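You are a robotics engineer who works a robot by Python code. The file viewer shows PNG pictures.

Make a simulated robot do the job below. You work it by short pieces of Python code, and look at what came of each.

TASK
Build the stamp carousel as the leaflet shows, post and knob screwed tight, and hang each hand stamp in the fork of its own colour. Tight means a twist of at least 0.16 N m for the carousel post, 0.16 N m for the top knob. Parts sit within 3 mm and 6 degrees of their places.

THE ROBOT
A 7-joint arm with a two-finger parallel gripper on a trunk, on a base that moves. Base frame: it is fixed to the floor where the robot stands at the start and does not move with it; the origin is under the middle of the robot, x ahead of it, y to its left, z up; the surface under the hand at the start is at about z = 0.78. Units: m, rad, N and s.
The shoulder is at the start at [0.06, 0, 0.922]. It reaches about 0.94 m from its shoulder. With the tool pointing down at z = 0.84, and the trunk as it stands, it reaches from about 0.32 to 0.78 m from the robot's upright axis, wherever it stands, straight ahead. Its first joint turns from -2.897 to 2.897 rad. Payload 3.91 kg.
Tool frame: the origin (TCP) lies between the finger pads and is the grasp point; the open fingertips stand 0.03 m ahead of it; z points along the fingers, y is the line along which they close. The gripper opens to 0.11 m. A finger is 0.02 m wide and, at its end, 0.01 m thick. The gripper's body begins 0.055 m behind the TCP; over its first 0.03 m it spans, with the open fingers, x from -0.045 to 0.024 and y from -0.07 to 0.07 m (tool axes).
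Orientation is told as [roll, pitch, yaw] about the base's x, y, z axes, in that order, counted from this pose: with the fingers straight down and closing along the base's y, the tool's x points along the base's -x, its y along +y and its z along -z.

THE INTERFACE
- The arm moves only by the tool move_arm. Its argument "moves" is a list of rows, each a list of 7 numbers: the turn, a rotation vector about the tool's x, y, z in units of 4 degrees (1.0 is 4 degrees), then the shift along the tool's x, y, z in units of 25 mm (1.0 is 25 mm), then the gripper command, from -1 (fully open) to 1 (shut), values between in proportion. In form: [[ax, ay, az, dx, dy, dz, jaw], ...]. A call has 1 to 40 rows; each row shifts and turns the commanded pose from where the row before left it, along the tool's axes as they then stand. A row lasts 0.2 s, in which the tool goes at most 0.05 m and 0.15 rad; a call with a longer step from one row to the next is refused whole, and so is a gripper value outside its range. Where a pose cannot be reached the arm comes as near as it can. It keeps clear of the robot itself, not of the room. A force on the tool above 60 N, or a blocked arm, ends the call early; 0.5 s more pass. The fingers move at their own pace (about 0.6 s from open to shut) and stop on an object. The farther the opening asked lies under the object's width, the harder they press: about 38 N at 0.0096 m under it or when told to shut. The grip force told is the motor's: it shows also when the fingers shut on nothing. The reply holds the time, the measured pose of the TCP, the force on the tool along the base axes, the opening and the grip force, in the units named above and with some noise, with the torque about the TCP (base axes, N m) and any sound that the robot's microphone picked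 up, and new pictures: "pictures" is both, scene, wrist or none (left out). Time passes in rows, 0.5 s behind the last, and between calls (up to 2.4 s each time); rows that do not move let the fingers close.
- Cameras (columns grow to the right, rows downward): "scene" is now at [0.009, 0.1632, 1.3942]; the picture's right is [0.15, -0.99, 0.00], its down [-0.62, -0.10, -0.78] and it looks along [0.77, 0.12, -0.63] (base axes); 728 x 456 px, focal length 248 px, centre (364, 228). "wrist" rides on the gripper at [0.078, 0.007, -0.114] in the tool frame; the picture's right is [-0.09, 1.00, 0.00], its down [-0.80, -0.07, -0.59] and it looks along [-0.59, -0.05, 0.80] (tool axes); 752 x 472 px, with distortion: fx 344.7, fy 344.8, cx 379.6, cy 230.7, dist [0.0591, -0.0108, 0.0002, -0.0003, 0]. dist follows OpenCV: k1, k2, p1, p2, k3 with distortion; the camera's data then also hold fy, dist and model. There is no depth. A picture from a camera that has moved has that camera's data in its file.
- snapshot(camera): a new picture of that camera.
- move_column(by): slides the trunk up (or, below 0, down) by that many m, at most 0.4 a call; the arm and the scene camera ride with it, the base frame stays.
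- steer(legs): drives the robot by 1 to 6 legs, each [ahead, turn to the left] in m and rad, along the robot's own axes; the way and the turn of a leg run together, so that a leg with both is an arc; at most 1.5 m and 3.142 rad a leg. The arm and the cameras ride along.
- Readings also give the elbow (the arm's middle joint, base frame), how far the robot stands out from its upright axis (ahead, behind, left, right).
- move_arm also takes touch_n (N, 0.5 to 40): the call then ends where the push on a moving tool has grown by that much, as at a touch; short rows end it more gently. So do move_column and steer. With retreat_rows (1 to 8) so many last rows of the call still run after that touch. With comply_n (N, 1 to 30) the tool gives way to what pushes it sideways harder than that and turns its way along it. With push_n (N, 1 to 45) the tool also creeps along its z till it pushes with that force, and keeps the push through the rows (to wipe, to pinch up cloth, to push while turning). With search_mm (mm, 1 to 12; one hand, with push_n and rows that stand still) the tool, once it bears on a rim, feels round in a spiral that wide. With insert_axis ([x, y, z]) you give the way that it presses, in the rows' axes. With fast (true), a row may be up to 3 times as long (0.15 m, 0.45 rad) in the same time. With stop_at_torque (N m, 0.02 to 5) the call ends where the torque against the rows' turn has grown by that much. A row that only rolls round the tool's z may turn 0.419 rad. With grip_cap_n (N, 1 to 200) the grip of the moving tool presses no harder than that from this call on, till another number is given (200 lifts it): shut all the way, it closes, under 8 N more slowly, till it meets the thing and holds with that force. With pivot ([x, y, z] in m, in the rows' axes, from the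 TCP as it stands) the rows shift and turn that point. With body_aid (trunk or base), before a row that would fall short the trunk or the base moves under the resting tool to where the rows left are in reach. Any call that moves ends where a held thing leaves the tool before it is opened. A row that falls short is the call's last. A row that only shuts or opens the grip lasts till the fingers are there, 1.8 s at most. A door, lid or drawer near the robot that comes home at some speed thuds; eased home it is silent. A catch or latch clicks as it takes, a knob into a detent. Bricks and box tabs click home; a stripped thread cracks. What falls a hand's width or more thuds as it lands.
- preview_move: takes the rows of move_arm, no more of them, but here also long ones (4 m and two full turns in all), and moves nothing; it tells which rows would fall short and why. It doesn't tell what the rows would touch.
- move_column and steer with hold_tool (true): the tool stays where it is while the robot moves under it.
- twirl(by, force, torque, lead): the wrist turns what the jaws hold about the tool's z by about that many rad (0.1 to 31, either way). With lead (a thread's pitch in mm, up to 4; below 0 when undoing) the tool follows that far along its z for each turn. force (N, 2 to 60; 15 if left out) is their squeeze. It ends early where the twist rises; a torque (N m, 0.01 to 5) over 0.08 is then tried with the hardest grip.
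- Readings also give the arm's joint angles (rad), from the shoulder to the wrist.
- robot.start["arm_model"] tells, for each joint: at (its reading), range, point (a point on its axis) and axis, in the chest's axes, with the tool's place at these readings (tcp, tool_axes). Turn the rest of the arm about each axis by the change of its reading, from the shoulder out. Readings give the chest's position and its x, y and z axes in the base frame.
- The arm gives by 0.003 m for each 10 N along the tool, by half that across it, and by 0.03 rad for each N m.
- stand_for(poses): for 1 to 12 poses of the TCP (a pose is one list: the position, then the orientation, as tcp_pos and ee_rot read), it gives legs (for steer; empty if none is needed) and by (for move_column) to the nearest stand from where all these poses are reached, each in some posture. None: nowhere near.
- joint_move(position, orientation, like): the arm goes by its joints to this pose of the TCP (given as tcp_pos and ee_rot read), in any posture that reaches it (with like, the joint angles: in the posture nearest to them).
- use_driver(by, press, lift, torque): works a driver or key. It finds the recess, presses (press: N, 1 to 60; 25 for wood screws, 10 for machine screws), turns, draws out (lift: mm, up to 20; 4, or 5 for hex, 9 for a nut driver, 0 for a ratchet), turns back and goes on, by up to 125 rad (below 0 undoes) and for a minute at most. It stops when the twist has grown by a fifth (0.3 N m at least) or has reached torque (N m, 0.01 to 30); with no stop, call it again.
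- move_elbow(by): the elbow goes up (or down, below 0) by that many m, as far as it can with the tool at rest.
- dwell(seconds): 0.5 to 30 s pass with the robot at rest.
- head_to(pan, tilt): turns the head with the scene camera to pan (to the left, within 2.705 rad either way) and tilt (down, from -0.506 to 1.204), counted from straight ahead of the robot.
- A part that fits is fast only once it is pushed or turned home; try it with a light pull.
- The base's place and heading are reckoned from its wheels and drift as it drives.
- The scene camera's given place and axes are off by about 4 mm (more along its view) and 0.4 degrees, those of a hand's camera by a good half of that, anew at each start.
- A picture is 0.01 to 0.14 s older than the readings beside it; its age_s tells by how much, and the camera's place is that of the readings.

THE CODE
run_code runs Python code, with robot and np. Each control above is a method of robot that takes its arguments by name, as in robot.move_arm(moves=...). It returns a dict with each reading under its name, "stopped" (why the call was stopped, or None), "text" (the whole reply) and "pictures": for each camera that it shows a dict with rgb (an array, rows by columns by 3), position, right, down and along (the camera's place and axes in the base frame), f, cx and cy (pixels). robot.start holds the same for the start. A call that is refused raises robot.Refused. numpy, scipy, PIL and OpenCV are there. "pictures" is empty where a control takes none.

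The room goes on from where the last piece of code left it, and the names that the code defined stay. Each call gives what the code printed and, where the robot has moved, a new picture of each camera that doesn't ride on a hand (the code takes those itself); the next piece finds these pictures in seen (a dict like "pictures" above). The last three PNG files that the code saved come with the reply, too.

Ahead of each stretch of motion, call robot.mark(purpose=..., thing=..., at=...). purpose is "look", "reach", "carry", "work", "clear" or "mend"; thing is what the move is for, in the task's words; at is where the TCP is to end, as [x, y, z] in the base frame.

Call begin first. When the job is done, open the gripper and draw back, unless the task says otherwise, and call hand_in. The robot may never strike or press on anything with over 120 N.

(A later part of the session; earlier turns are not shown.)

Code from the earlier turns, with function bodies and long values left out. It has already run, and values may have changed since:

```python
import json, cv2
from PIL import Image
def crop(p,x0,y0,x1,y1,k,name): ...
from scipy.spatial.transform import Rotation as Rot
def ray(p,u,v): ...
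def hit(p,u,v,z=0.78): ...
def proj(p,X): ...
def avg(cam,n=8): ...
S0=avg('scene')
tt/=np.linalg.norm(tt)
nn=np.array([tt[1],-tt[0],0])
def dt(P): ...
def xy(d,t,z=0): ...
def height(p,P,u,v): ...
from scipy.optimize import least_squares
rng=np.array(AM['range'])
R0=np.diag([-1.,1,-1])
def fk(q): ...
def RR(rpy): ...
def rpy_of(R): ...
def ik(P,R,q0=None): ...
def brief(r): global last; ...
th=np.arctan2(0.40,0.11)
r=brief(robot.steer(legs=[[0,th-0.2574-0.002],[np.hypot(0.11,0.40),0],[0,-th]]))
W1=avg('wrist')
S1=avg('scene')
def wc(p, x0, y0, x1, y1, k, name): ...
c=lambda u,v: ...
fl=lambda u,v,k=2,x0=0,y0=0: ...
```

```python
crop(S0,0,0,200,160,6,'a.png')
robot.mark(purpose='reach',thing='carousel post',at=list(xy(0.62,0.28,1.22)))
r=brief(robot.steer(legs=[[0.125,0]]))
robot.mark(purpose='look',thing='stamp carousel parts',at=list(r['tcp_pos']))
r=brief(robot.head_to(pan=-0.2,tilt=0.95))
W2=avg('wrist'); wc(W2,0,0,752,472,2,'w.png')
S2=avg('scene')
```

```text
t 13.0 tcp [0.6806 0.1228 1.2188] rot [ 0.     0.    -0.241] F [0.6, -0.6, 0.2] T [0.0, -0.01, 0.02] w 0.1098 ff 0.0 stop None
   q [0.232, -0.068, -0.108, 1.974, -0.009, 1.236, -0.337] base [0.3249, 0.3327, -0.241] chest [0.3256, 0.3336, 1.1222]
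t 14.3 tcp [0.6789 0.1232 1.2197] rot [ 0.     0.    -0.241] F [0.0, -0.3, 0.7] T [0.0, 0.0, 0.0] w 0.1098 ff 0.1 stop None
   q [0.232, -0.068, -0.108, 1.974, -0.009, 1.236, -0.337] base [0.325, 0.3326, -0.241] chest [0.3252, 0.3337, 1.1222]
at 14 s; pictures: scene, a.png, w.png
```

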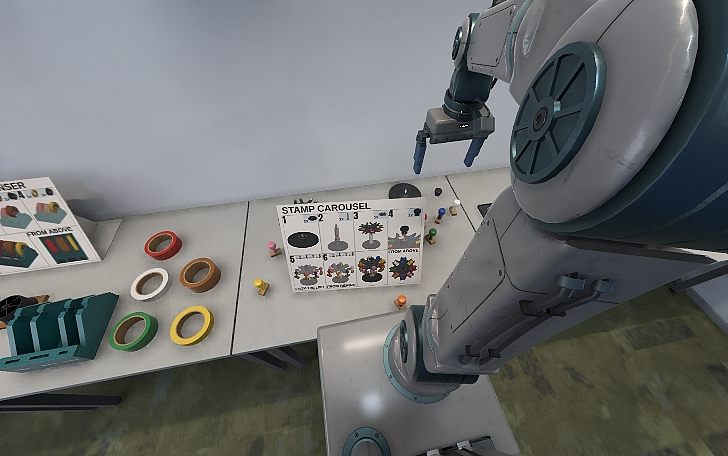

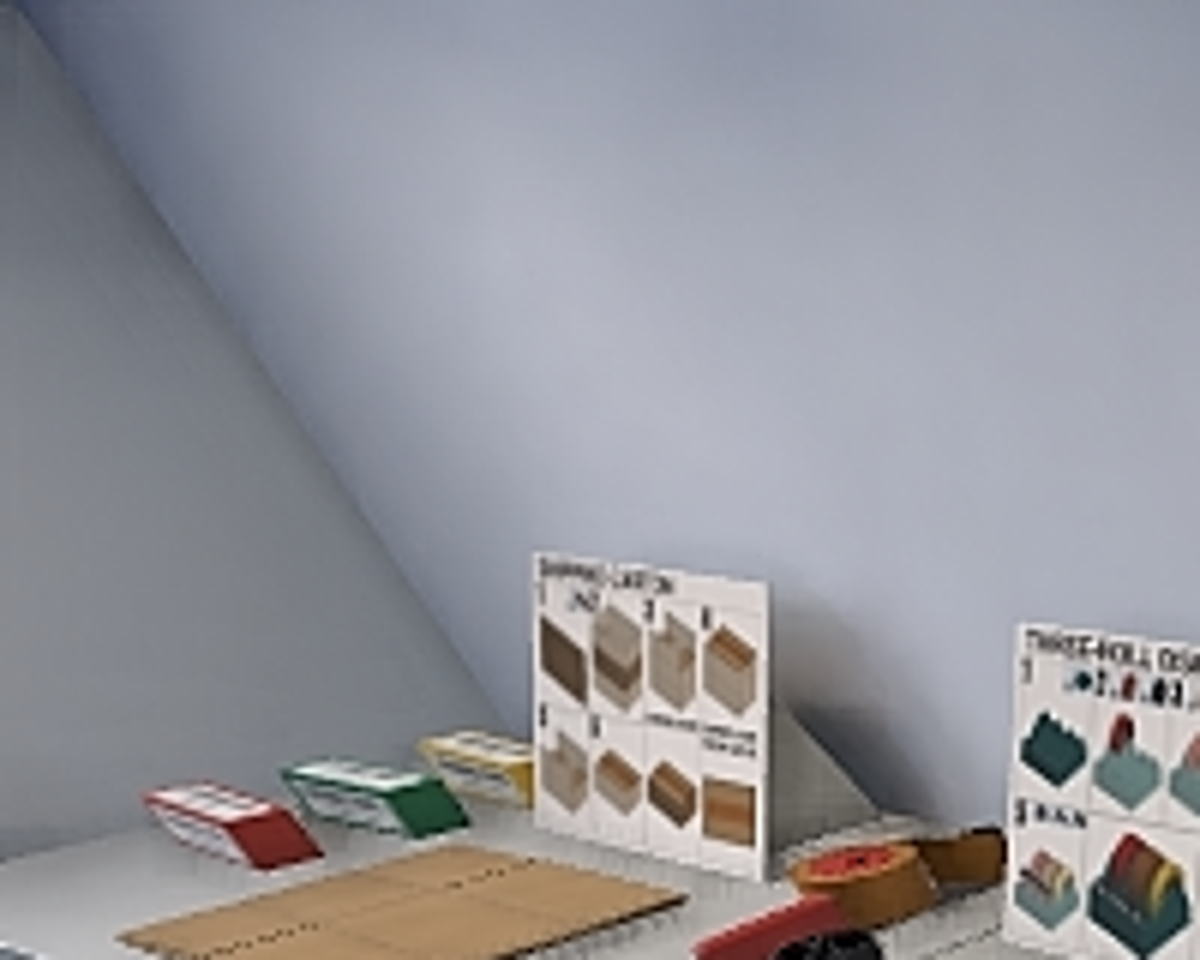

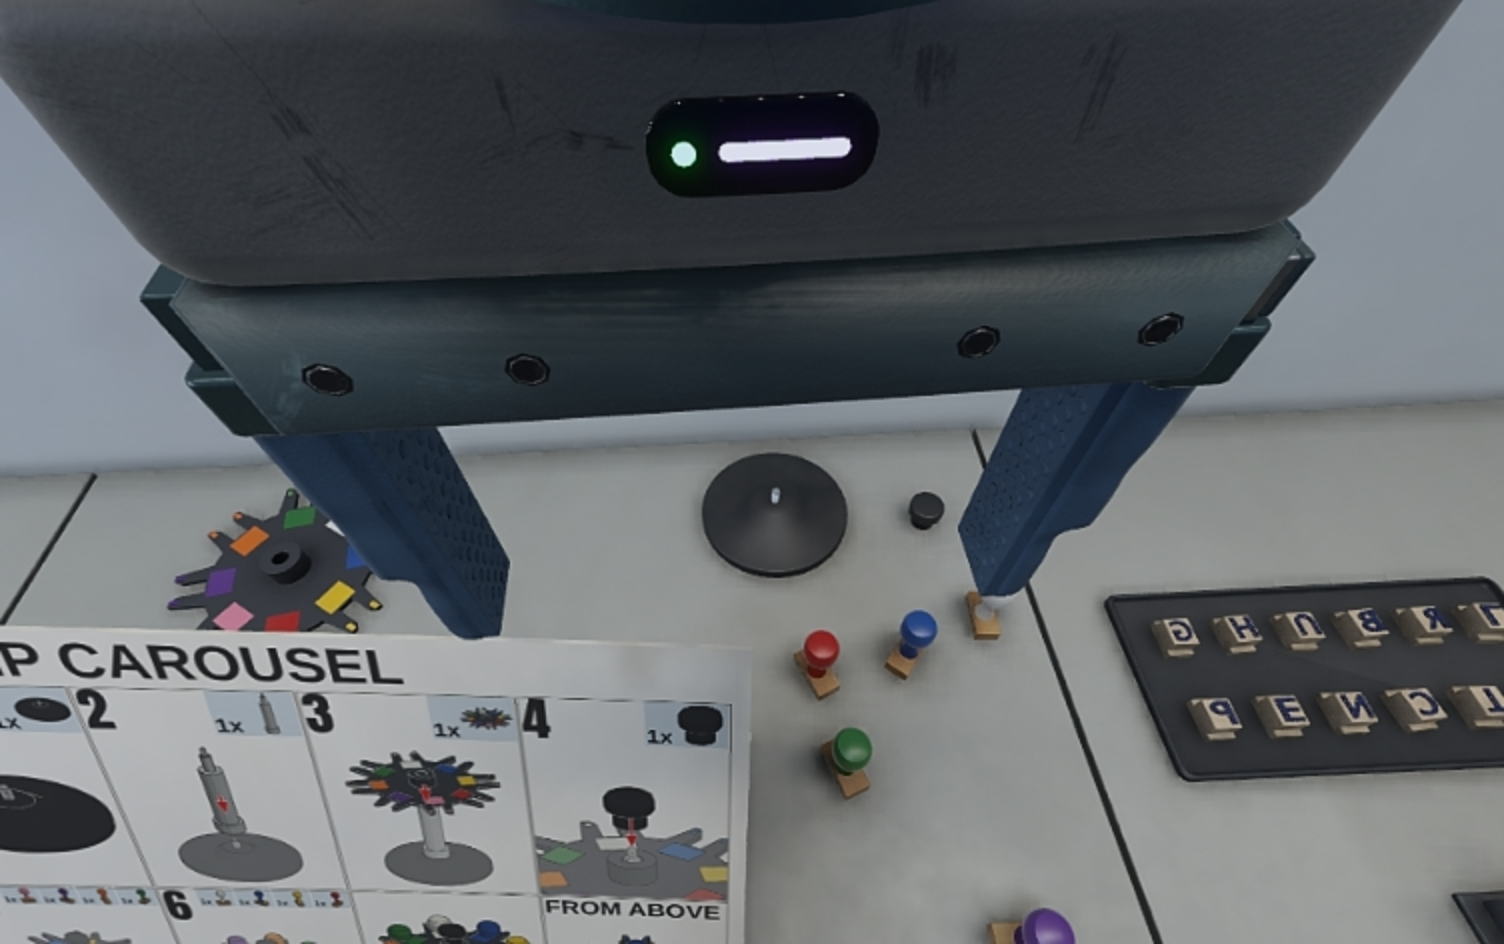

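```python
a=hit(S0,0,130+567/4,0); b=hit(S0,455/4,130+345/4,0); print('sidewall',dt(a),dt(b))
for u,v in ((160,215),(500,725),(15,5)):
    d=ray(S0,u/6-.5,v/6-.5)
    for tw in (dt(b)[1],dt(b)[1]+0.02):
        s=(tw-S0['position']@tt)/(d@tt); print('corner',dt(S0['position']+s*d))
print('table left end',dt(hit(S0,0,862/6)),'back',dt(hit(S0,940/6,825/6)))
for z in (0.93,0.96): print('platform',dt(hit(S2,318,327,z)),dt(hit(S2,405,310,z)))
print('edge',dt(hit(S2,231,354)),dt(hit(S2,315,338)))
def tri(obs):
    A=np.zeros((3,3));b=np.zeros(3)
    for p,(u,v) in obs:
        d=ray(p,u,v);M=np.eye(3)-np.outer(d,d);A+=M;b+=M@p['position']
    X=np.linalg.solve(A,b); return X,[ (proj(p,X)[0]-uv).round(1) for p,uv in obs]
X,e=tri([(W1,fl(727,434)),(W2,fl(752,648)),(S2,(424,196))]); print('lf top R',dt(X),e)
print('lf top',dt(hit(W2,*fl(0,626),X[2])),dt(hit(W2,*fl(400,636),X[2])))
print('back',dt(hit(W2,*fl(95,476))),dt(hit(W2,*fl(975,430))))
print('hub',dt(hit(W2,*fl(282,558),0.80)),'base',dt(hit(W2,*fl(775,512),0.785)),'knob',dt(hit(W2,*fl(926,503),0.805)))
wc(W2,70,230,220,330,8,'a.png'); wc(W2,340,210,510,300,8,'b.png'); wc(W2,0,335,376,472,4,'c.png')
```

```text
sidewall [0.0104 3.0863 0.    ] [0.7562 3.0853 0.    ]
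corner [0.9988 3.0853 1.3475]
corner [1.0058 3.1053 1.3471]
corner [0.9919 3.0853 0.8045]
corner [0.999  3.1053 0.8004]
corner [0.9971 3.0853 1.521 ]
corner [1.0042 3.1053 1.5219]
table left end [0.5083 3.0743 0.78  ] back [1.0081 2.2224 0.78  ]
platform [0.3991 0.6246 0.93  ] [0.4003 0.4007 0.93  ]
platform [0.3909 0.6207 0.96  ] [0.392  0.4072 0.96  ]
edge [0.4111 0.8967 0.78  ] [0.4102 0.6553 0.78  ]
lf top R [0.6663 0.2848 1.0496] [array([0.1, 3.4]), array([-0.1, -0.3]), array([0.1, 1.2])]
lf top [0.7023 0.6012 1.0496] [0.6837 0.4361 1.0496]
back [1.0052 0.8902 0.78  ] [1.0045 0.0214 0.78  ]
hub [0.8858 0.6748 0.8   ] base [0.9128 0.2408 0.785 ] knob [0.8997 0.1025 0.805 ]
at 14 s; pictures: a.png, b.png, c.png
```

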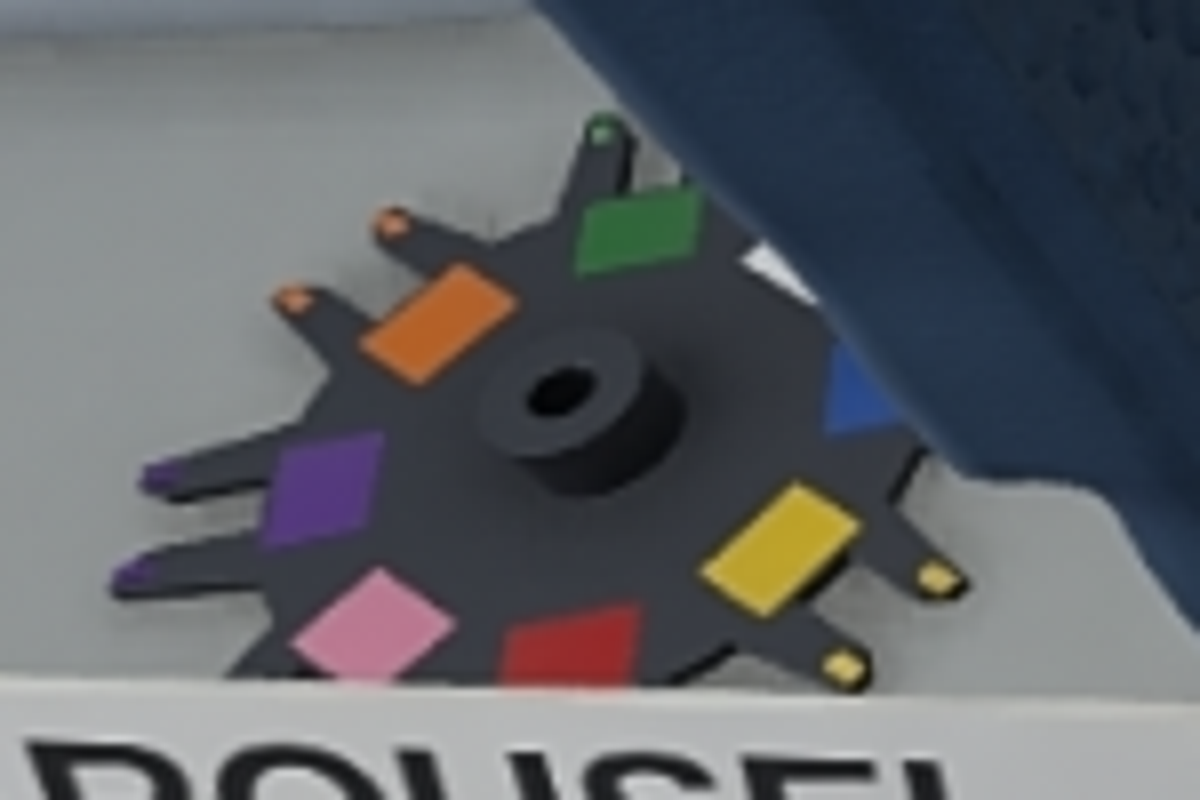

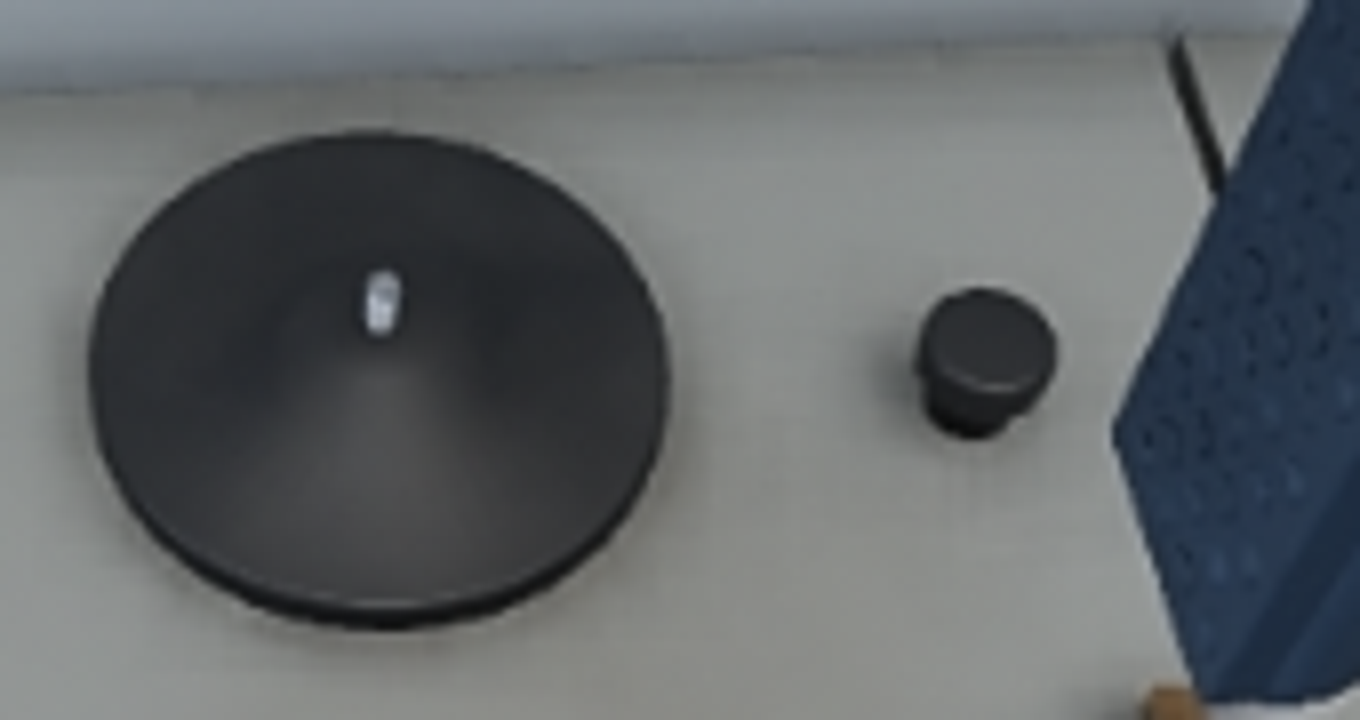

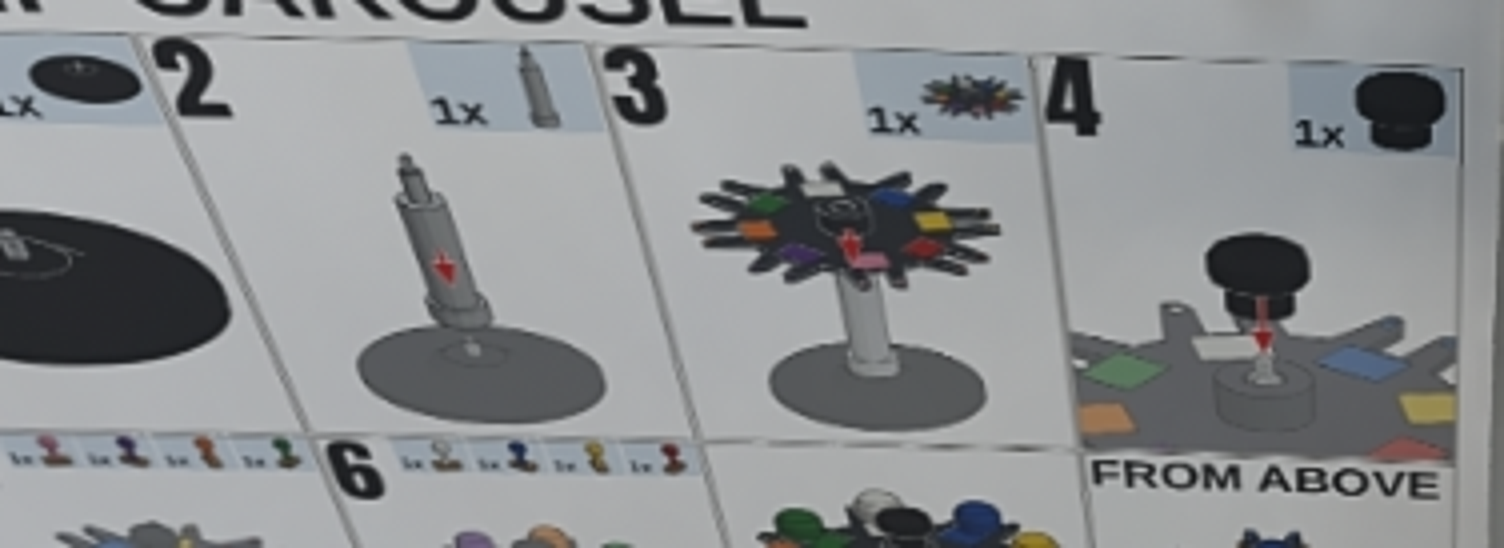

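```python
def pose(r=None):
    r=r or last; return np.array(r['tcp_pos']),RR(r['ee_rot'])
def overlay(p,box,k,name,lines=[],pts=[],flip=False,gamma=1):
    x0,y0,x1,y1=box; rgb=p['rgb']; H,W=rgb.shape[:2]
    if gamma!=1: rgb=(255*(rgb/255.)**gamma).astype(np.uint8)
    if flip: rgb=np.ascontiguousarray(rgb[::-1,::-1])
    im=Image.fromarray(rgb).crop(box); im=np.array(im.resize((int(im.width*k),int(im.height*k)),Image.BICUBIC))
    def P(X):
        q=proj(p,np.array(X))
        if flip: q=np.array([W-1,H-1])-q
        return ((q+.5-[x0,y0])*k-.5)
    for L in lines: cv2.polylines(im,[(P(L)*16).round().astype(np.int32)],False,(255,255,0),1,cv2.LINE_AA,4)
    for X in pts: cv2.circle(im,tuple(int(round(v)) for v in P(X)[0]),3,(255,0,0),-1)
    if name: Image.fromarray(im).save(name)
    return im
def circ(C,r,R=np.eye(3),n=48):
    a=np.linspace(0,2*np.pi,n+1); return np.array(C)+r*(np.outer(np.cos(a),R[:,0])+np.outer(np.sin(a),R[:,1]))
T,R=pose()
rect=lambda z,x0,x1,y:[T+R@np.array(v) for v in [(x0,-y,z),(x1,-y,z),(x1,y,z),(x0,y,z),(x0,-y,z)]]
CH=np.array(last['chest position']); CA=np.array(last['chest axes']); print(CA)
_,_,pts=fk(np.array(last['joint angles'])); pts=CH+pts@CA.T; print(pts)
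overlay(S2,(390,0,570,185),6,'a.png',[rect(-0.055,-0.045,0.024,0.07),rect(-0.085,-0.045,0.024,0.07),rect(-0.12,-0.045,0.024,0.07),circ(T-R[:,2]*0.15,0.045),circ(T-R[:,2]*0.205,0.045),pts[3:6]],[T,W2['position'],*pts[4:]],gamma=0.7)
crop(S0,480,125,728,300,5,'b.png')
c=lambda u,v:fl(u,v,8,70,230)
tips=dict(g=(602,130),o1=(392,222),o2=(294,298),p1=(160,475),p2=(132,573),y1=(845,668),y2=(938,577))
Q=np.array([hit(W2,*c(*v),0.787) for v in tips.values()])
s=least_squares(lambda x:np.linalg.norm(Q[:,:2]-x[:2],axis=1)-x[2],[1,0.4,0.09]); print(s.x,s.fun,dt(np.r_[s.x[:2],0]))
for n,q in zip(tips,Q): e=dt(q-np.r_[s.x[:2],0]); print(n,np.degrees(np.arctan2(e[1],e[0])))
```

```text
[[ 0.9712 -0.2383  0.    ]
 [ 0.2383  0.9712  0.    ]
 [ 0.      0.      1.    ]]
[[0.3835 0.348  0.9623]
 [0.3835 0.348  1.1223]
 [0.3757 0.3479 1.236 ]
 [0.3951 0.344  1.5039]
 [0.5127 0.3323 1.5027]
 [0.7365 0.3106 1.4244]
 [0.7364 0.3105 1.3544]]
[1.024  0.4259 0.0893] [-0.0001  0.0002 -0.0001  0.     -0.0001 -0.      0.    ] [0.8818 0.6726 0.    ]
g 17.319719176142748
o1 46.472058792249946
o2 61.9123708857564
p1 91.4463644175899
p2 106.84076294254072
y1 -132.37074772263767
y2 -116.88657913456962
at 14 s; pictures: a.png, b.png
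```

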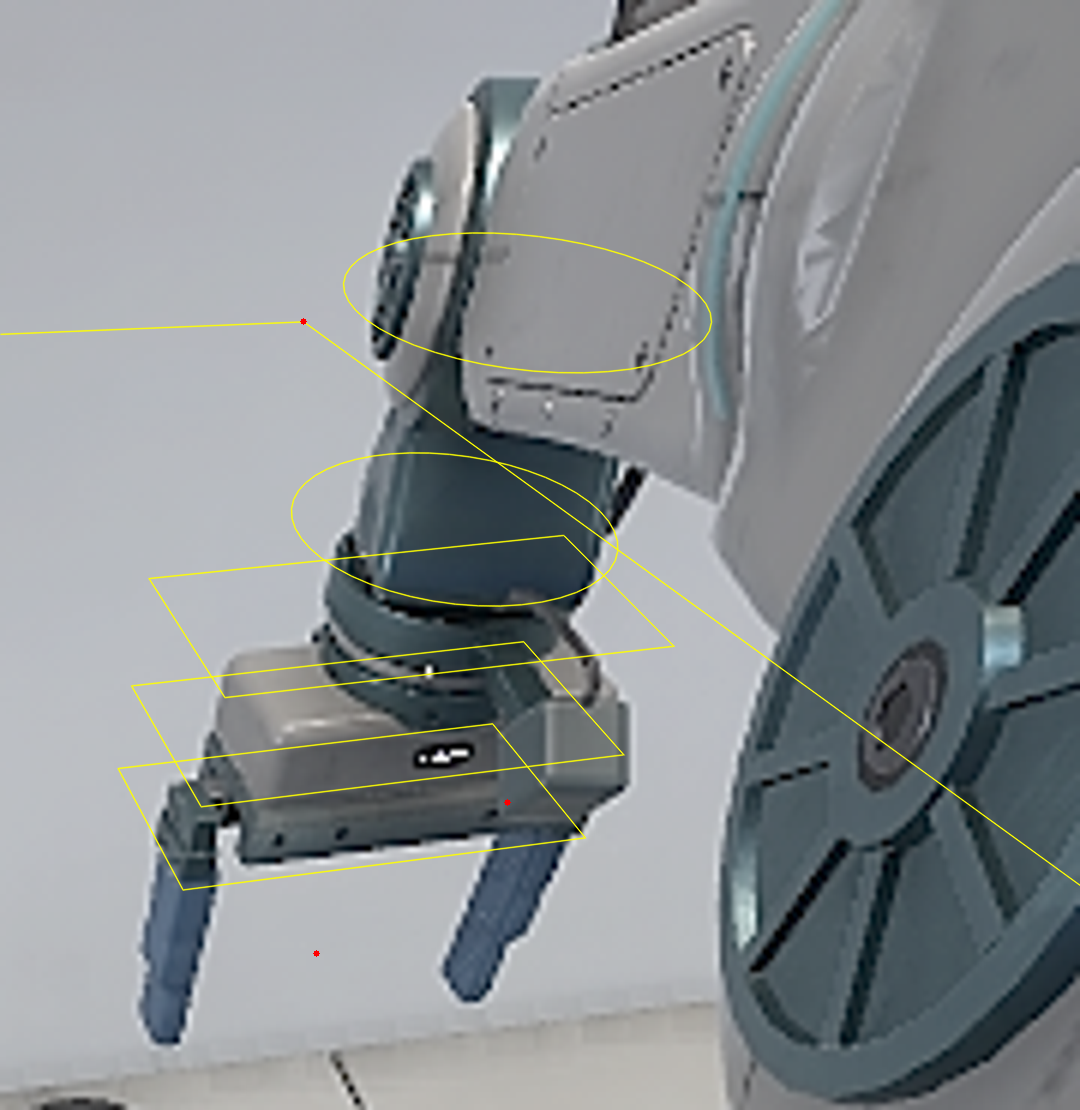

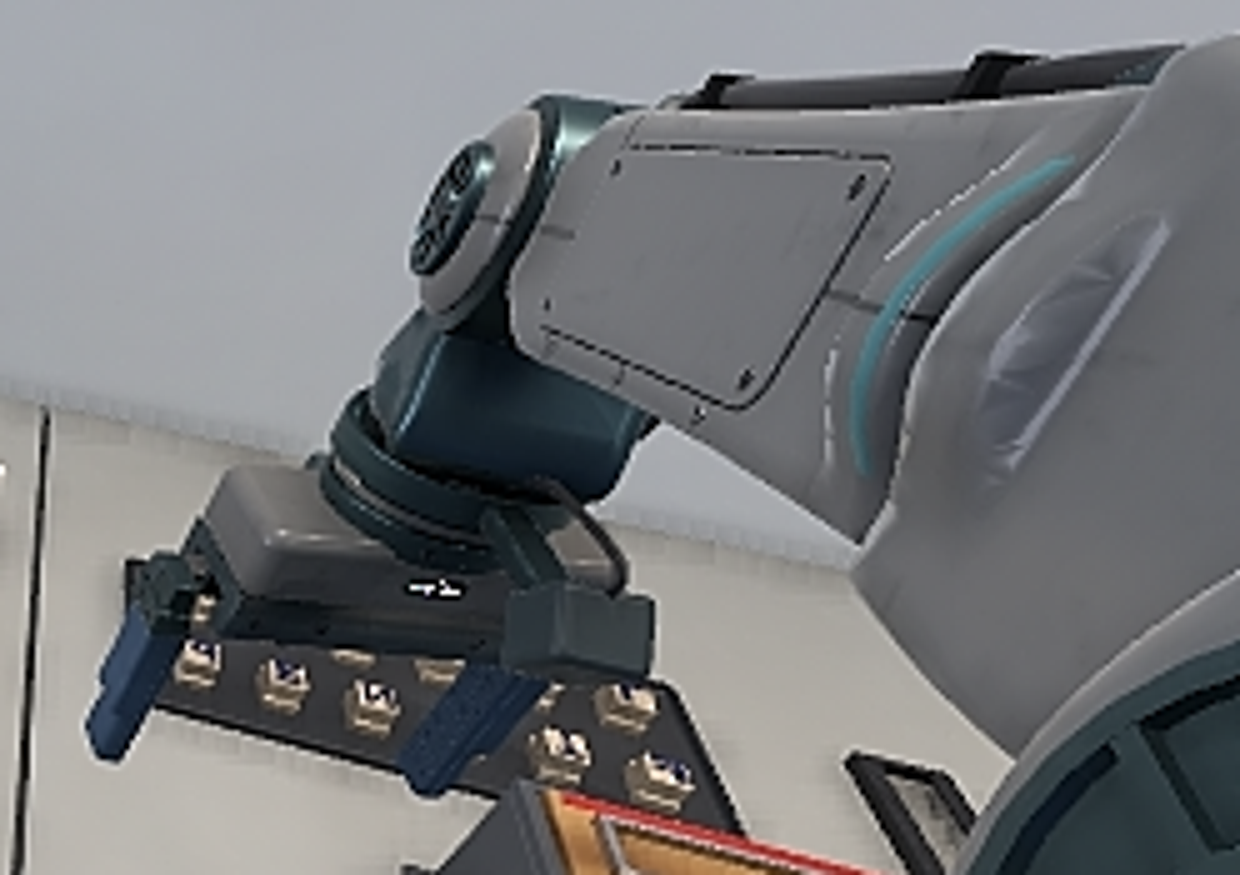

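```python
from scipy.ndimage import gaussian_filter1d
Y0=np.arctan2(nn[1],nn[0])
def ori(yaw,tilt=0,side=0):
    # yaw: relative to the table (0: camera on the robot's side); tilt>0: hand leans to the camera's side
    return Rot.from_euler('z',Y0+yaw).as_matrix()@Rot.from_euler('y',-tilt).as_matrix()@Rot.from_euler('x',side).as_matrix()@R0
def state(r=None,near=None):
    r=r or last; T,R=pose(r); ro,pi,ya=r['ee_rot']; ya-=Y0
    near=YAW if near is None else near
    ya+=2*np.pi*np.round((near-ya)/2/np.pi)
    return np.r_[dt(T),ya,-pi,ro]
YAW=0.; JAW=0.11
gj=lambda w: float(np.clip(1-w/0.055,-1,1))
def plan(wps,start=None,v=0.045,w=0.135,blend=0.05,acc=0.018):
    P=[state() if start is None else np.array(start,float)]
    for x in wps:
        x=list(x); P.append(np.array(x+([P[-1][3]] if len(x)<4 else [])+[0]*(6-max(len(x),4)),float))
    met=lambda e:max(np.linalg.norm(e[:3]),np.linalg.norm(e[3:])*v/w)
    bl=blend if hasattr(blend,'__len__') else [blend]*len(P)
    D=[P[0]]
    def line(a,b): return [a+(b-a)*s for s in np.linspace(0,1,40)[1:]]
    for i in range(1,len(P)-1):
        a,b,c=P[i-1:i+2]; la,lc=np.linalg.norm((b-a)[:3])+1e-9,np.linalg.norm((c-b)[:3])+1e-9
        A=b+(a-b)*min(0.5,bl[i-1]/la); C=b+(c-b)*min(0.5,bl[i-1]/lc)
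        D+=line(D[-1],A); D+=[(1-s)**2*A+2*s*(1-s)*b+s*s*C for s in np.linspace(0,1,40)[1:]]
    D+=line(D[-1],P[-1]); D=np.array(D)
    S=np.r_[0,np.cumsum([met(e) for e in np.diff(D,axis=0)])]; L=S[-1]
    n=1
    while True:
        k=np.arange(n); st=np.minimum(v,acc*np.minimum(k+0.7,n-k-0.5))
        if st.sum()>=L: break
        n+=1
    s=np.r_[0,np.cumsum(st)]*L/st.sum()
    return np.array([np.interp(s,S,D[:,j]) for j in range(6)]).T
def rows_of(tr,jaw=None,jr=(0,0.6)):
    jaw=JAW if jaw is None else jaw; rows=[]; n=len(tr)-1
    for i in range(n):
        Ra,Rb=ori(*tr[i,3:]),ori(*tr[i+1,3:])
        rv=Rot.from_matrix(Ra.T@Rb).as_rotvec(); dp=Ra.T@(xy(*tr[i+1,:3])-xy(*tr[i,:3]))
        rows.append([*map(float,rv/np.radians(4)),*map(float,dp/0.025),gj(jaw if i>=jr[0]*n else JAW)])
    return rows
def go(wps,jaw=None,jr=(0,),kw={},**k):
    global YAW,JAW
    tr=plan(wps,**k); rows=rows_of(tr,jaw,jr)
    assert len(rows)<=40,len(rows)
    r=robot.move_arm(moves=rows,**kw); YAW=tr[-1,3]
    if jaw is not None: JAW=jaw
    brief(r); print('   rows',len(rows),'state',state(),'err',state()-tr[-1])
    ex=[l for l in r['text'].split('\n') if l.split(':')[0] not in robot.start]
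    if ex: print('   ',ex)
    return r
# leaflet as points
LF=np.array([(1-b)*((1-a)*np.array([0.528,0.296,0.78])+a*np.array([0.571,0.724,0.78]))+b*((1-a)*np.array([0.668,0.283,1.05])+a*np.array([0.714,0.711,1.05])) for a in np.linspace(0,1,60) for b in np.linspace(0,1,40)])
from scipy.spatial import cKDTree
LFT=cKDTree(LF)
def boxpts(x,y,z,n=(4,7,4)): return np.array([[a,b,c] for a in np.linspace(*x,n[0]) for b in np.linspace(*y,n[1]) for c in np.linspace(*z,n[2])])
HAND=np.r_[boxpts((-0.045,0.026),(-0.067,0.067),(-0.115,-0.055)),boxpts((0.065,0.108),(-0.016,0.03),(-0.145,-0.10),(3,3,3)),boxpts((-0.011,0.011),(-0.037,0.037),(-0.055,0.03),(2,2,5))]
def ikw(s,q0,CHs=None):
    CH,CA=CHs or (np.array(last['chest position']),np.array(last['chest axes']))
    P=CA@(xy(*s[:3])-CH); R=CA@ori(*s[3:]); q0=np.array(q0,float)
    lo,hi=rng[:,0].copy(),rng[:,1].copy(); lo[6]=-9;hi[6]=9
    def f(q):
        p,r,_=fk(q); return np.r_[p-P,0.2*Rot.from_matrix(r@R.T).as_rotvec(),1e-3*q[2]]
    o=least_squares(f,np.clip(q0,lo+1e-3,hi-1e-3),bounds=(lo,hi),xtol=1e-5,ftol=1e-5); q=o.x
    pts=np.array([dt(x) for x in CH+fk(q)[2]@CA]); return q,np.linalg.norm(o.fun[:6]),pts
DT=np.array([nn,tt,[0,0,1]])
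def clear(s,pts):
    H=s[:3]+HAND@(DT@ori(*s[3:])).T; zax=DT@ori(*s[3:])[:,2]
    C=np.r_[[s[:3]-zax*a for a in np.linspace(0.12,0.205,5)],[pts[5]+(pts[4]-pts[5])*a for a in np.linspace(0,1.2,16)]]
    rad=np.r_[np.full(5,0.042),np.linspace(0.042,0.06,16)]
    return np.array([LFT.query(H)[0].min(),(LFT.query(C)[0]-rad).min(),1.005-max(H[:,0].max(),(C[:,0]+rad).max())])
def check(wps,q=None,CHs=None,**k):
    tr=plan(wps,**k); q=last['joint angles'] if q is None else q; out=[];Q=[]
    for s in tr:
        q,e,pts=ikw(s,q,CHs); out.append(np.r_[clear(s,pts),-e]);Q.append(q)
    out=np.array(out);Q=np.array(Q); print('n',len(tr)-1,'min hand-leaflet, arm-leaflet, wall, -ikerr',out.min(0),'at',out.argmin(0),'q end',q.round(2),'q7',Q[:,6].min().round(2),Q[:,6].max().round(2)); return q,tr
for z in (0.795,0.80,0.805): print(dt(hit(W2,*fl(380,322,8,340,210),z)))
print(state())
q,tr=check([(0.88,0.24,1.17,0),(0.905,0.24,1.0,0),(0.912,0.241,0.835,0)],blend=0.1)
print(robot.preview_move(moves=rows_of(tr))['text'])
```

```text
[0.9192 0.2406 0.795 ]
[0.9157 0.2411 0.8   ]
[0.9123 0.2416 0.805 ]
[ 0.6252  0.292   1.2197  0.0164 -0.      0.    ]
n 16 min hand-leaflet, arm-leaflet, wall, -ikerr [ 0.1262  0.1065  0.048  -0.    ] at [ 3 16 16 13] q end [ 0.28  1.14  0.    1.18 -0.    0.83 -0.26] q7 -0.34 -0.26
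every row is in reach
at 14 s; pictures: scene
```

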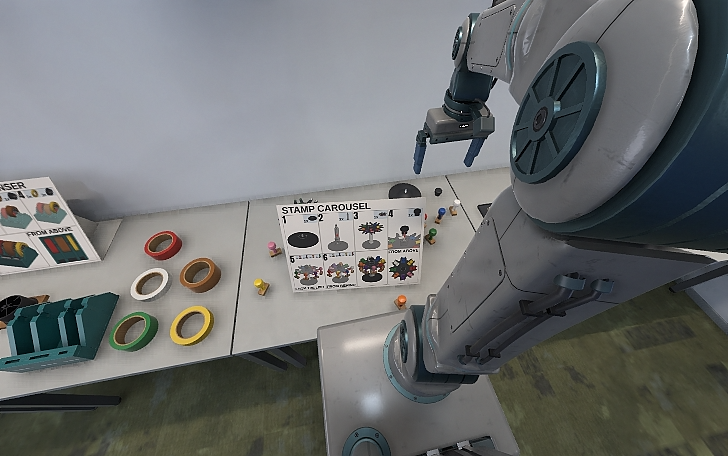

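```python
robot.mark(purpose='reach',thing='carousel base',at=list(xy(0.914,0.241,0.833)))
go([(0.79,0.26,1.18,0)],jaw=0.03)
def wshot(n=4):
    p=avg('wrist',n); p['T'],p['R']=pose(); p['w']=last['width']; return p
W3=wshot(); wc(W3,0,150,752,472,2,'a.png')
go([(0.885,0.245,1.10,0),(0.912,0.241,0.89,0)],blend=0.1)
W4=wshot(); wc(W4,0,150,752,472,2,'b.png')
```

```text
t 16.1 tcp [0.8309 0.0513 1.1817] rot [ 0.    -0.002 -0.259] F [0.8, 0.3, 0.2] T [-0.05, 0.0, 0.03] w 0.03 ff 0.2 stop None
   q [0.229, 0.384, -0.098, 1.51, 0.038, 1.248, -0.316] base [0.3249, 0.3327, -0.241] chest [0.3247, 0.3333, 1.1226]
   rows 7 state [ 0.7905  0.2612  1.1817 -0.0016  0.002   0.    ] err [ 0.0005  0.0012  0.0017 -0.0016  0.002   0.    ]
    ["joints allow a turn about the tool's z of: [4.189, -3.491]"]
t 18.4 tcp [ 0.9433 -0.0005  0.8863] rot [ 0.     0.    -0.257] F [-0.7, 0.1, 0.3] T [-0.01, -0.01, -0.03] w 0.03 ff 0.1 stop None
   q [0.243, 1.047, -0.065, 1.201, 0.072, 0.899, -0.302] base [0.325, 0.3327, -0.241] chest [0.3249, 0.3331, 1.1226]
   rows 10 state [ 0.9123  0.2397  0.8863  0.0004 -0.      0.    ] err [ 0.0003 -0.0013 -0.0037  0.0004 -0.      0.    ]
    ["joints allow a turn about the tool's z of: [3.84, -3.142]"]
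at 19 s; pictures: scene, a.png, b.png
```

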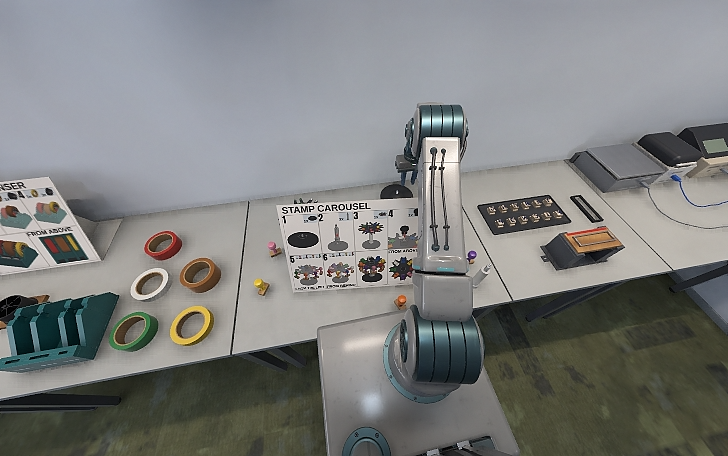

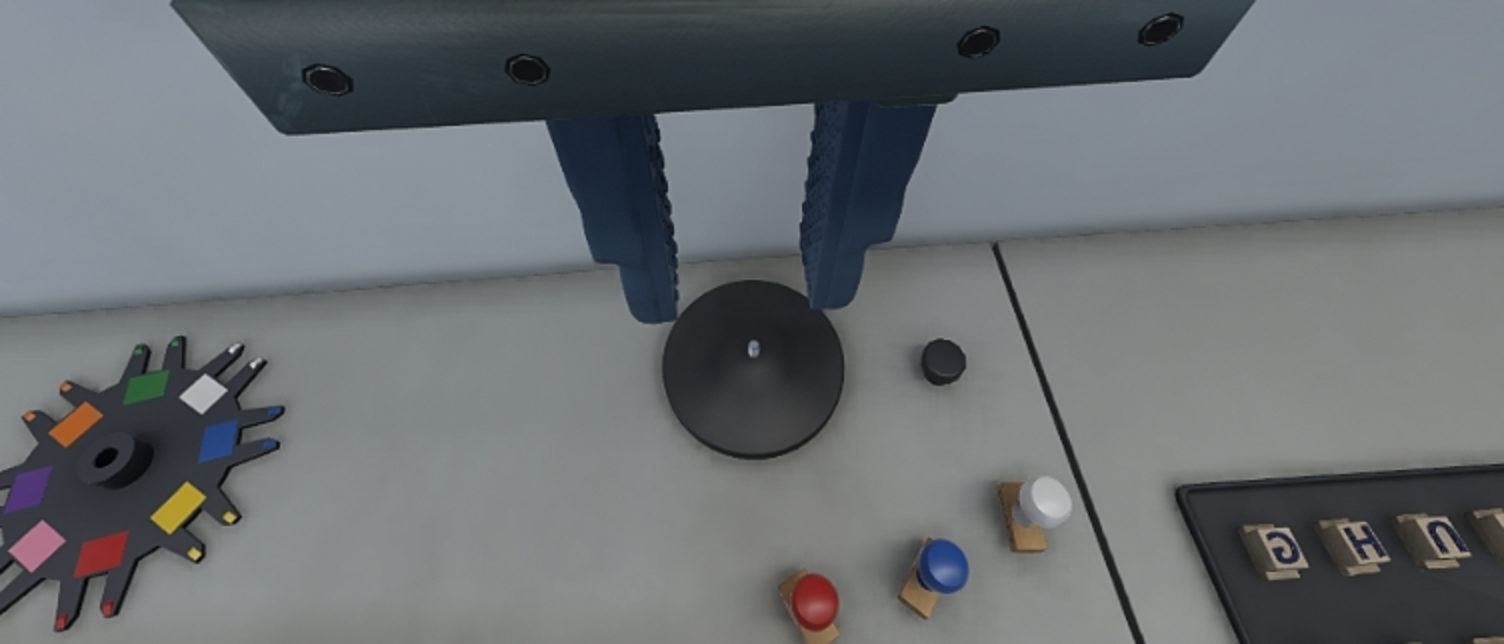

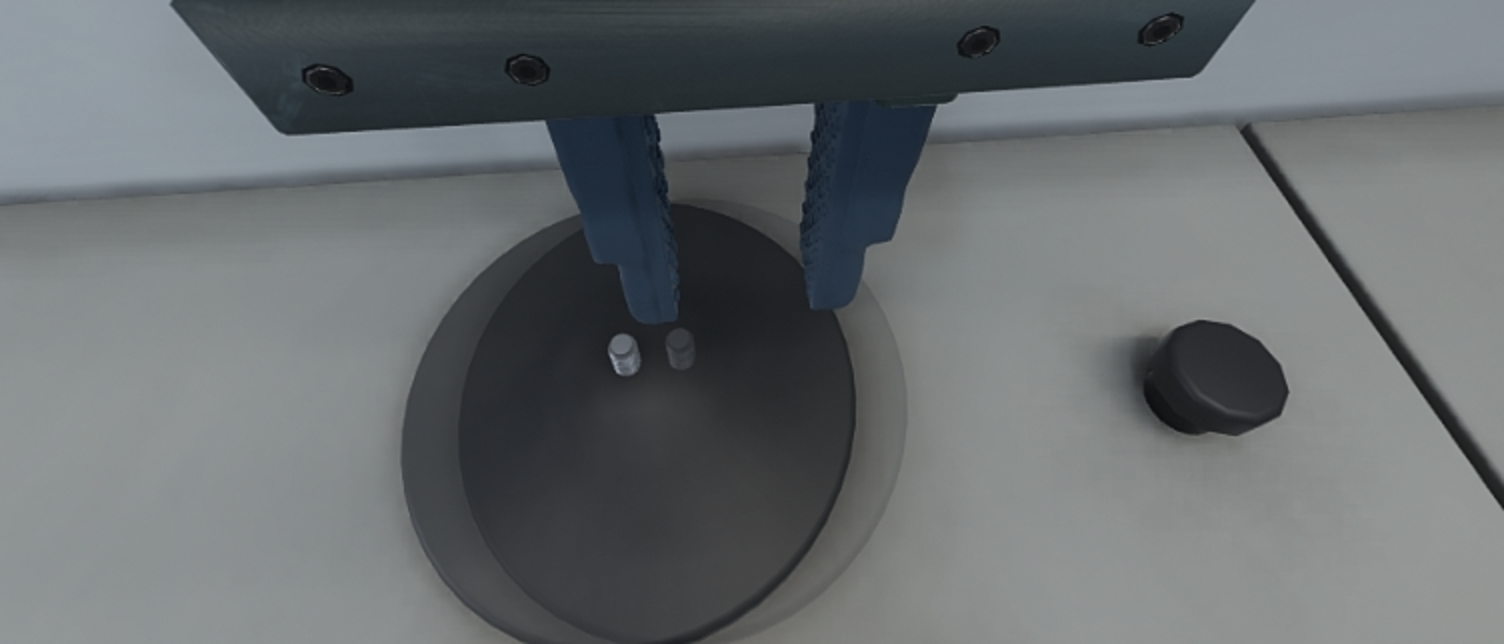

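```python
W4=wshot(); wc(W4,0,150,752,472,2,'b.png'); wc(W4,270,290,430,360,9,'a.png'); wc(W3,320,280,500,390,7,'c.png')
print(W4['position'],W4['T'])
```

```text
[0.8695 0.0258 0.9997] [ 0.9433 -0.0005  0.8863]
at 19 s; pictures: b.png, a.png, c.png
```

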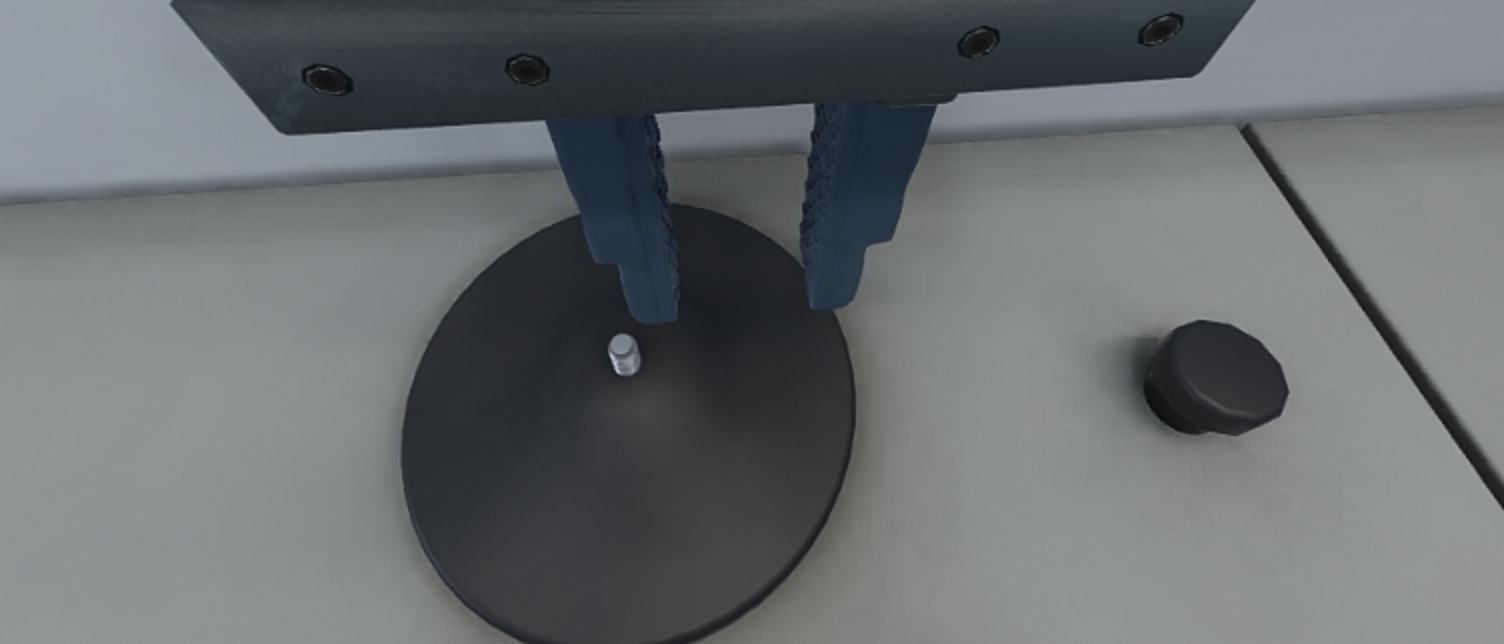

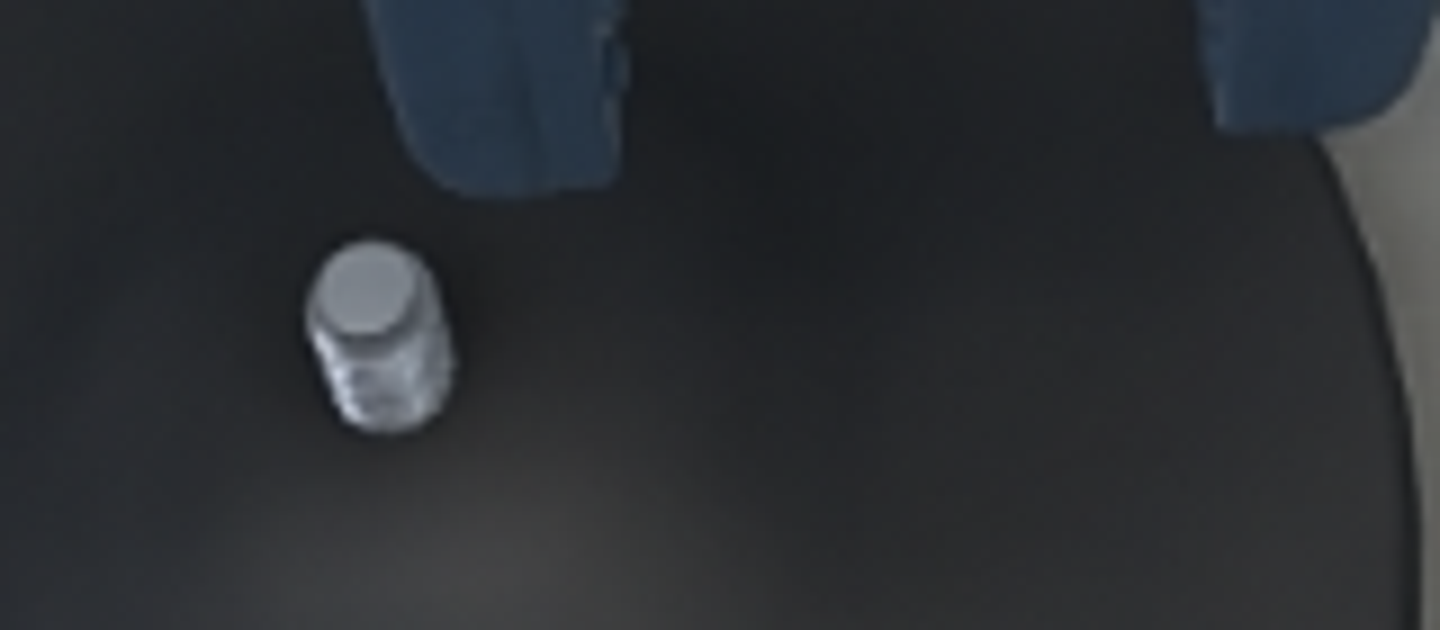

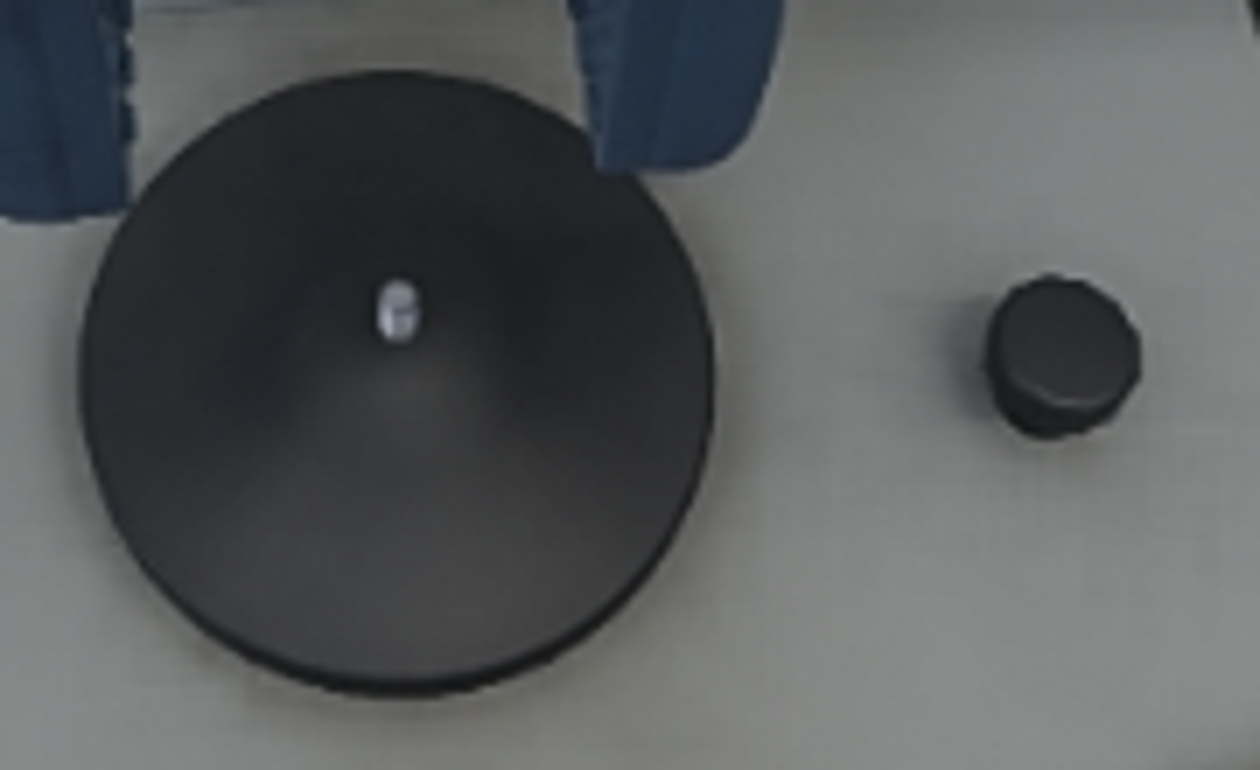

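```python
from scipy.ndimage import map_coordinates
def edges(p,X,sr=3,sign=0,thr=4,closed=False):
    q=proj(p,X); tg=np.gradient(q,axis=0); nr=np.c_[tg[:,1],-tg[:,0]]; nr/=np.linalg.norm(nr,axis=1)[:,None]
    s=np.arange(-sr,sr+.01,0.1); P=q[:,None]+s[None,:,None]*nr[:,None]
    g=p['rgb'].astype(float)
    I=np.stack([map_coordinates(g[...,c],[P[...,1],P[...,0]],order=1,mode='nearest') for c in range(3)],-1)
    G=gaussian_filter1d(I,6,axis=1,order=1,mode='nearest')*10
    G=np.linalg.norm(G,axis=2)/1.73 if sign==0 else sign*G.mean(2)
    i=G.argmax(1); m=G.max(1); H,W=g.shape[:2]
    ok=(m>thr)&(i>2)&(i<len(s)-3)&(q[:,0]>3)&(q[:,0]<W-4)&(q[:,1]>3)&(q[:,1]<H-4)
    return q+s[i][:,None]*nr,nr,ok
def fit(model,x0,srs=(5,3,2),thr=4,sign=0):
    # model(x) -> list of (picture, Nx3 curve)
    x=np.array(x0,float)
    for sr in srs:
        E=[edges(p,X,sr,sign,thr) for p,X in model(x)]
        f=lambda x:np.concatenate([(((proj(p,X)-e)*n).sum(1))[ok] for (p,X),(e,n,ok) in zip(model(x),E)])
        o=least_squares(f,x,loss='cauchy',f_scale=0.4,x_scale=0.01); x=o.x
    return x,(len(o.fun),round(float(np.median(abs(o.fun))),2))
def arc(C,r,a0,a1,n=30):
    a=np.radians(np.linspace(a0,a1,n)); return np.array([xy(C[0]+r*np.cos(b),C[1]+r*np.sin(b),C[2]) for b in a])
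f2=lambda u,v:fl(u,v,2,0,150)
X,e=tri([(W2,fl(975,430)),(W3,f2(996,243)),(W4,f2(1243,125))]); print('seam end',dt(X),e)
X,e=tri([(W2,fl(988,338,8,340,210)),(W3,fl(1068,340,7,320,280)),(W4,f2(1228,370))]); print('knob top',dt(X),e)
X,e=tri([(W2,fl(845,668,8,70,230)),(W3,f2(194,553))]); print('tip',dt(X),e)
print('stud',[dt(hit(W4,*fl(369,288,9,270,290),z)) for z in (0.805,0.81,0.815)])
x,e=fit(lambda x:[(W4,arc([x[0],x[1],0.785],x[2],-110,110,80)),(W4,arc([x[0],x[1],0.781],x[2],190,240,20))],[0.912,0.275,0.07],srs=(10,5,2)); print(x,e)
C=xy(x[0],x[1]); print('stud top',height(W4,C,*fl(369,288,9,270,290)),'bottom',height(W4,C,*fl(392,372,9,270,290)))
overlay(W4,(180,230,460,472),4,'a.png',[arc([x[0],x[1],0.785],x[2],0,360,90)],flip=True)
def totool(p,X): return (X-p['T'])@p['R']
def hit_tool(p,u,v,z):
    o=totool(p,p['position']); d=ray(p,u,v)@p['R']; return o+d*(z-o[2])/d[2]
print(totool(W4,W4['position']),hit_tool(W4,*fl(617,188,9,270,290),0.03),hit_tool(W4,*fl(1218,133,9,270,290),0.03))
print([hit_tool(W4,*fl(u,v),0.03) for u,v in ((501,635),(509,561),(980,595),(959,529))])
```

```text
seam end [1.0117 0.0172 0.7713] [array([ 0., -0.]), array([0.3, 0.5]), array([-0.7, -0.9])]
knob top [0.8992 0.1006 0.8032] [array([-0.3,  0. ]), array([ 0.5, -0.1]), array([0. , 0.4])]
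tip [0.8268 0.6126 0.7769] [array([0.1, 0. ]), array([-0.2,  0.1])]
stud [array([0.9206, 0.275 , 0.805 ]), array([0.9183, 0.2743, 0.81  ]), array([0.9161, 0.2736, 0.815 ])]
[0.9157 0.2737 0.0697] (84, 0.1)
stud top (np.float64(0.8160000000000001), np.float64(0.5532509568064462)) bottom (np.float64(0.8025), np.float64(0.13290572080773497))
[ 0.0781  0.0067 -0.1134] [0.0104 0.0156 0.03  ] [ 0.0101 -0.0146  0.03  ]
[array([0.0098, 0.0542, 0.03  ]), array([-0.0089,  0.0547,  0.03  ]), array([ 0.0098, -0.0537,  0.03  ]), array([-0.0081, -0.0539,  0.03  ])]
at 19 s; pictures: a.png
```

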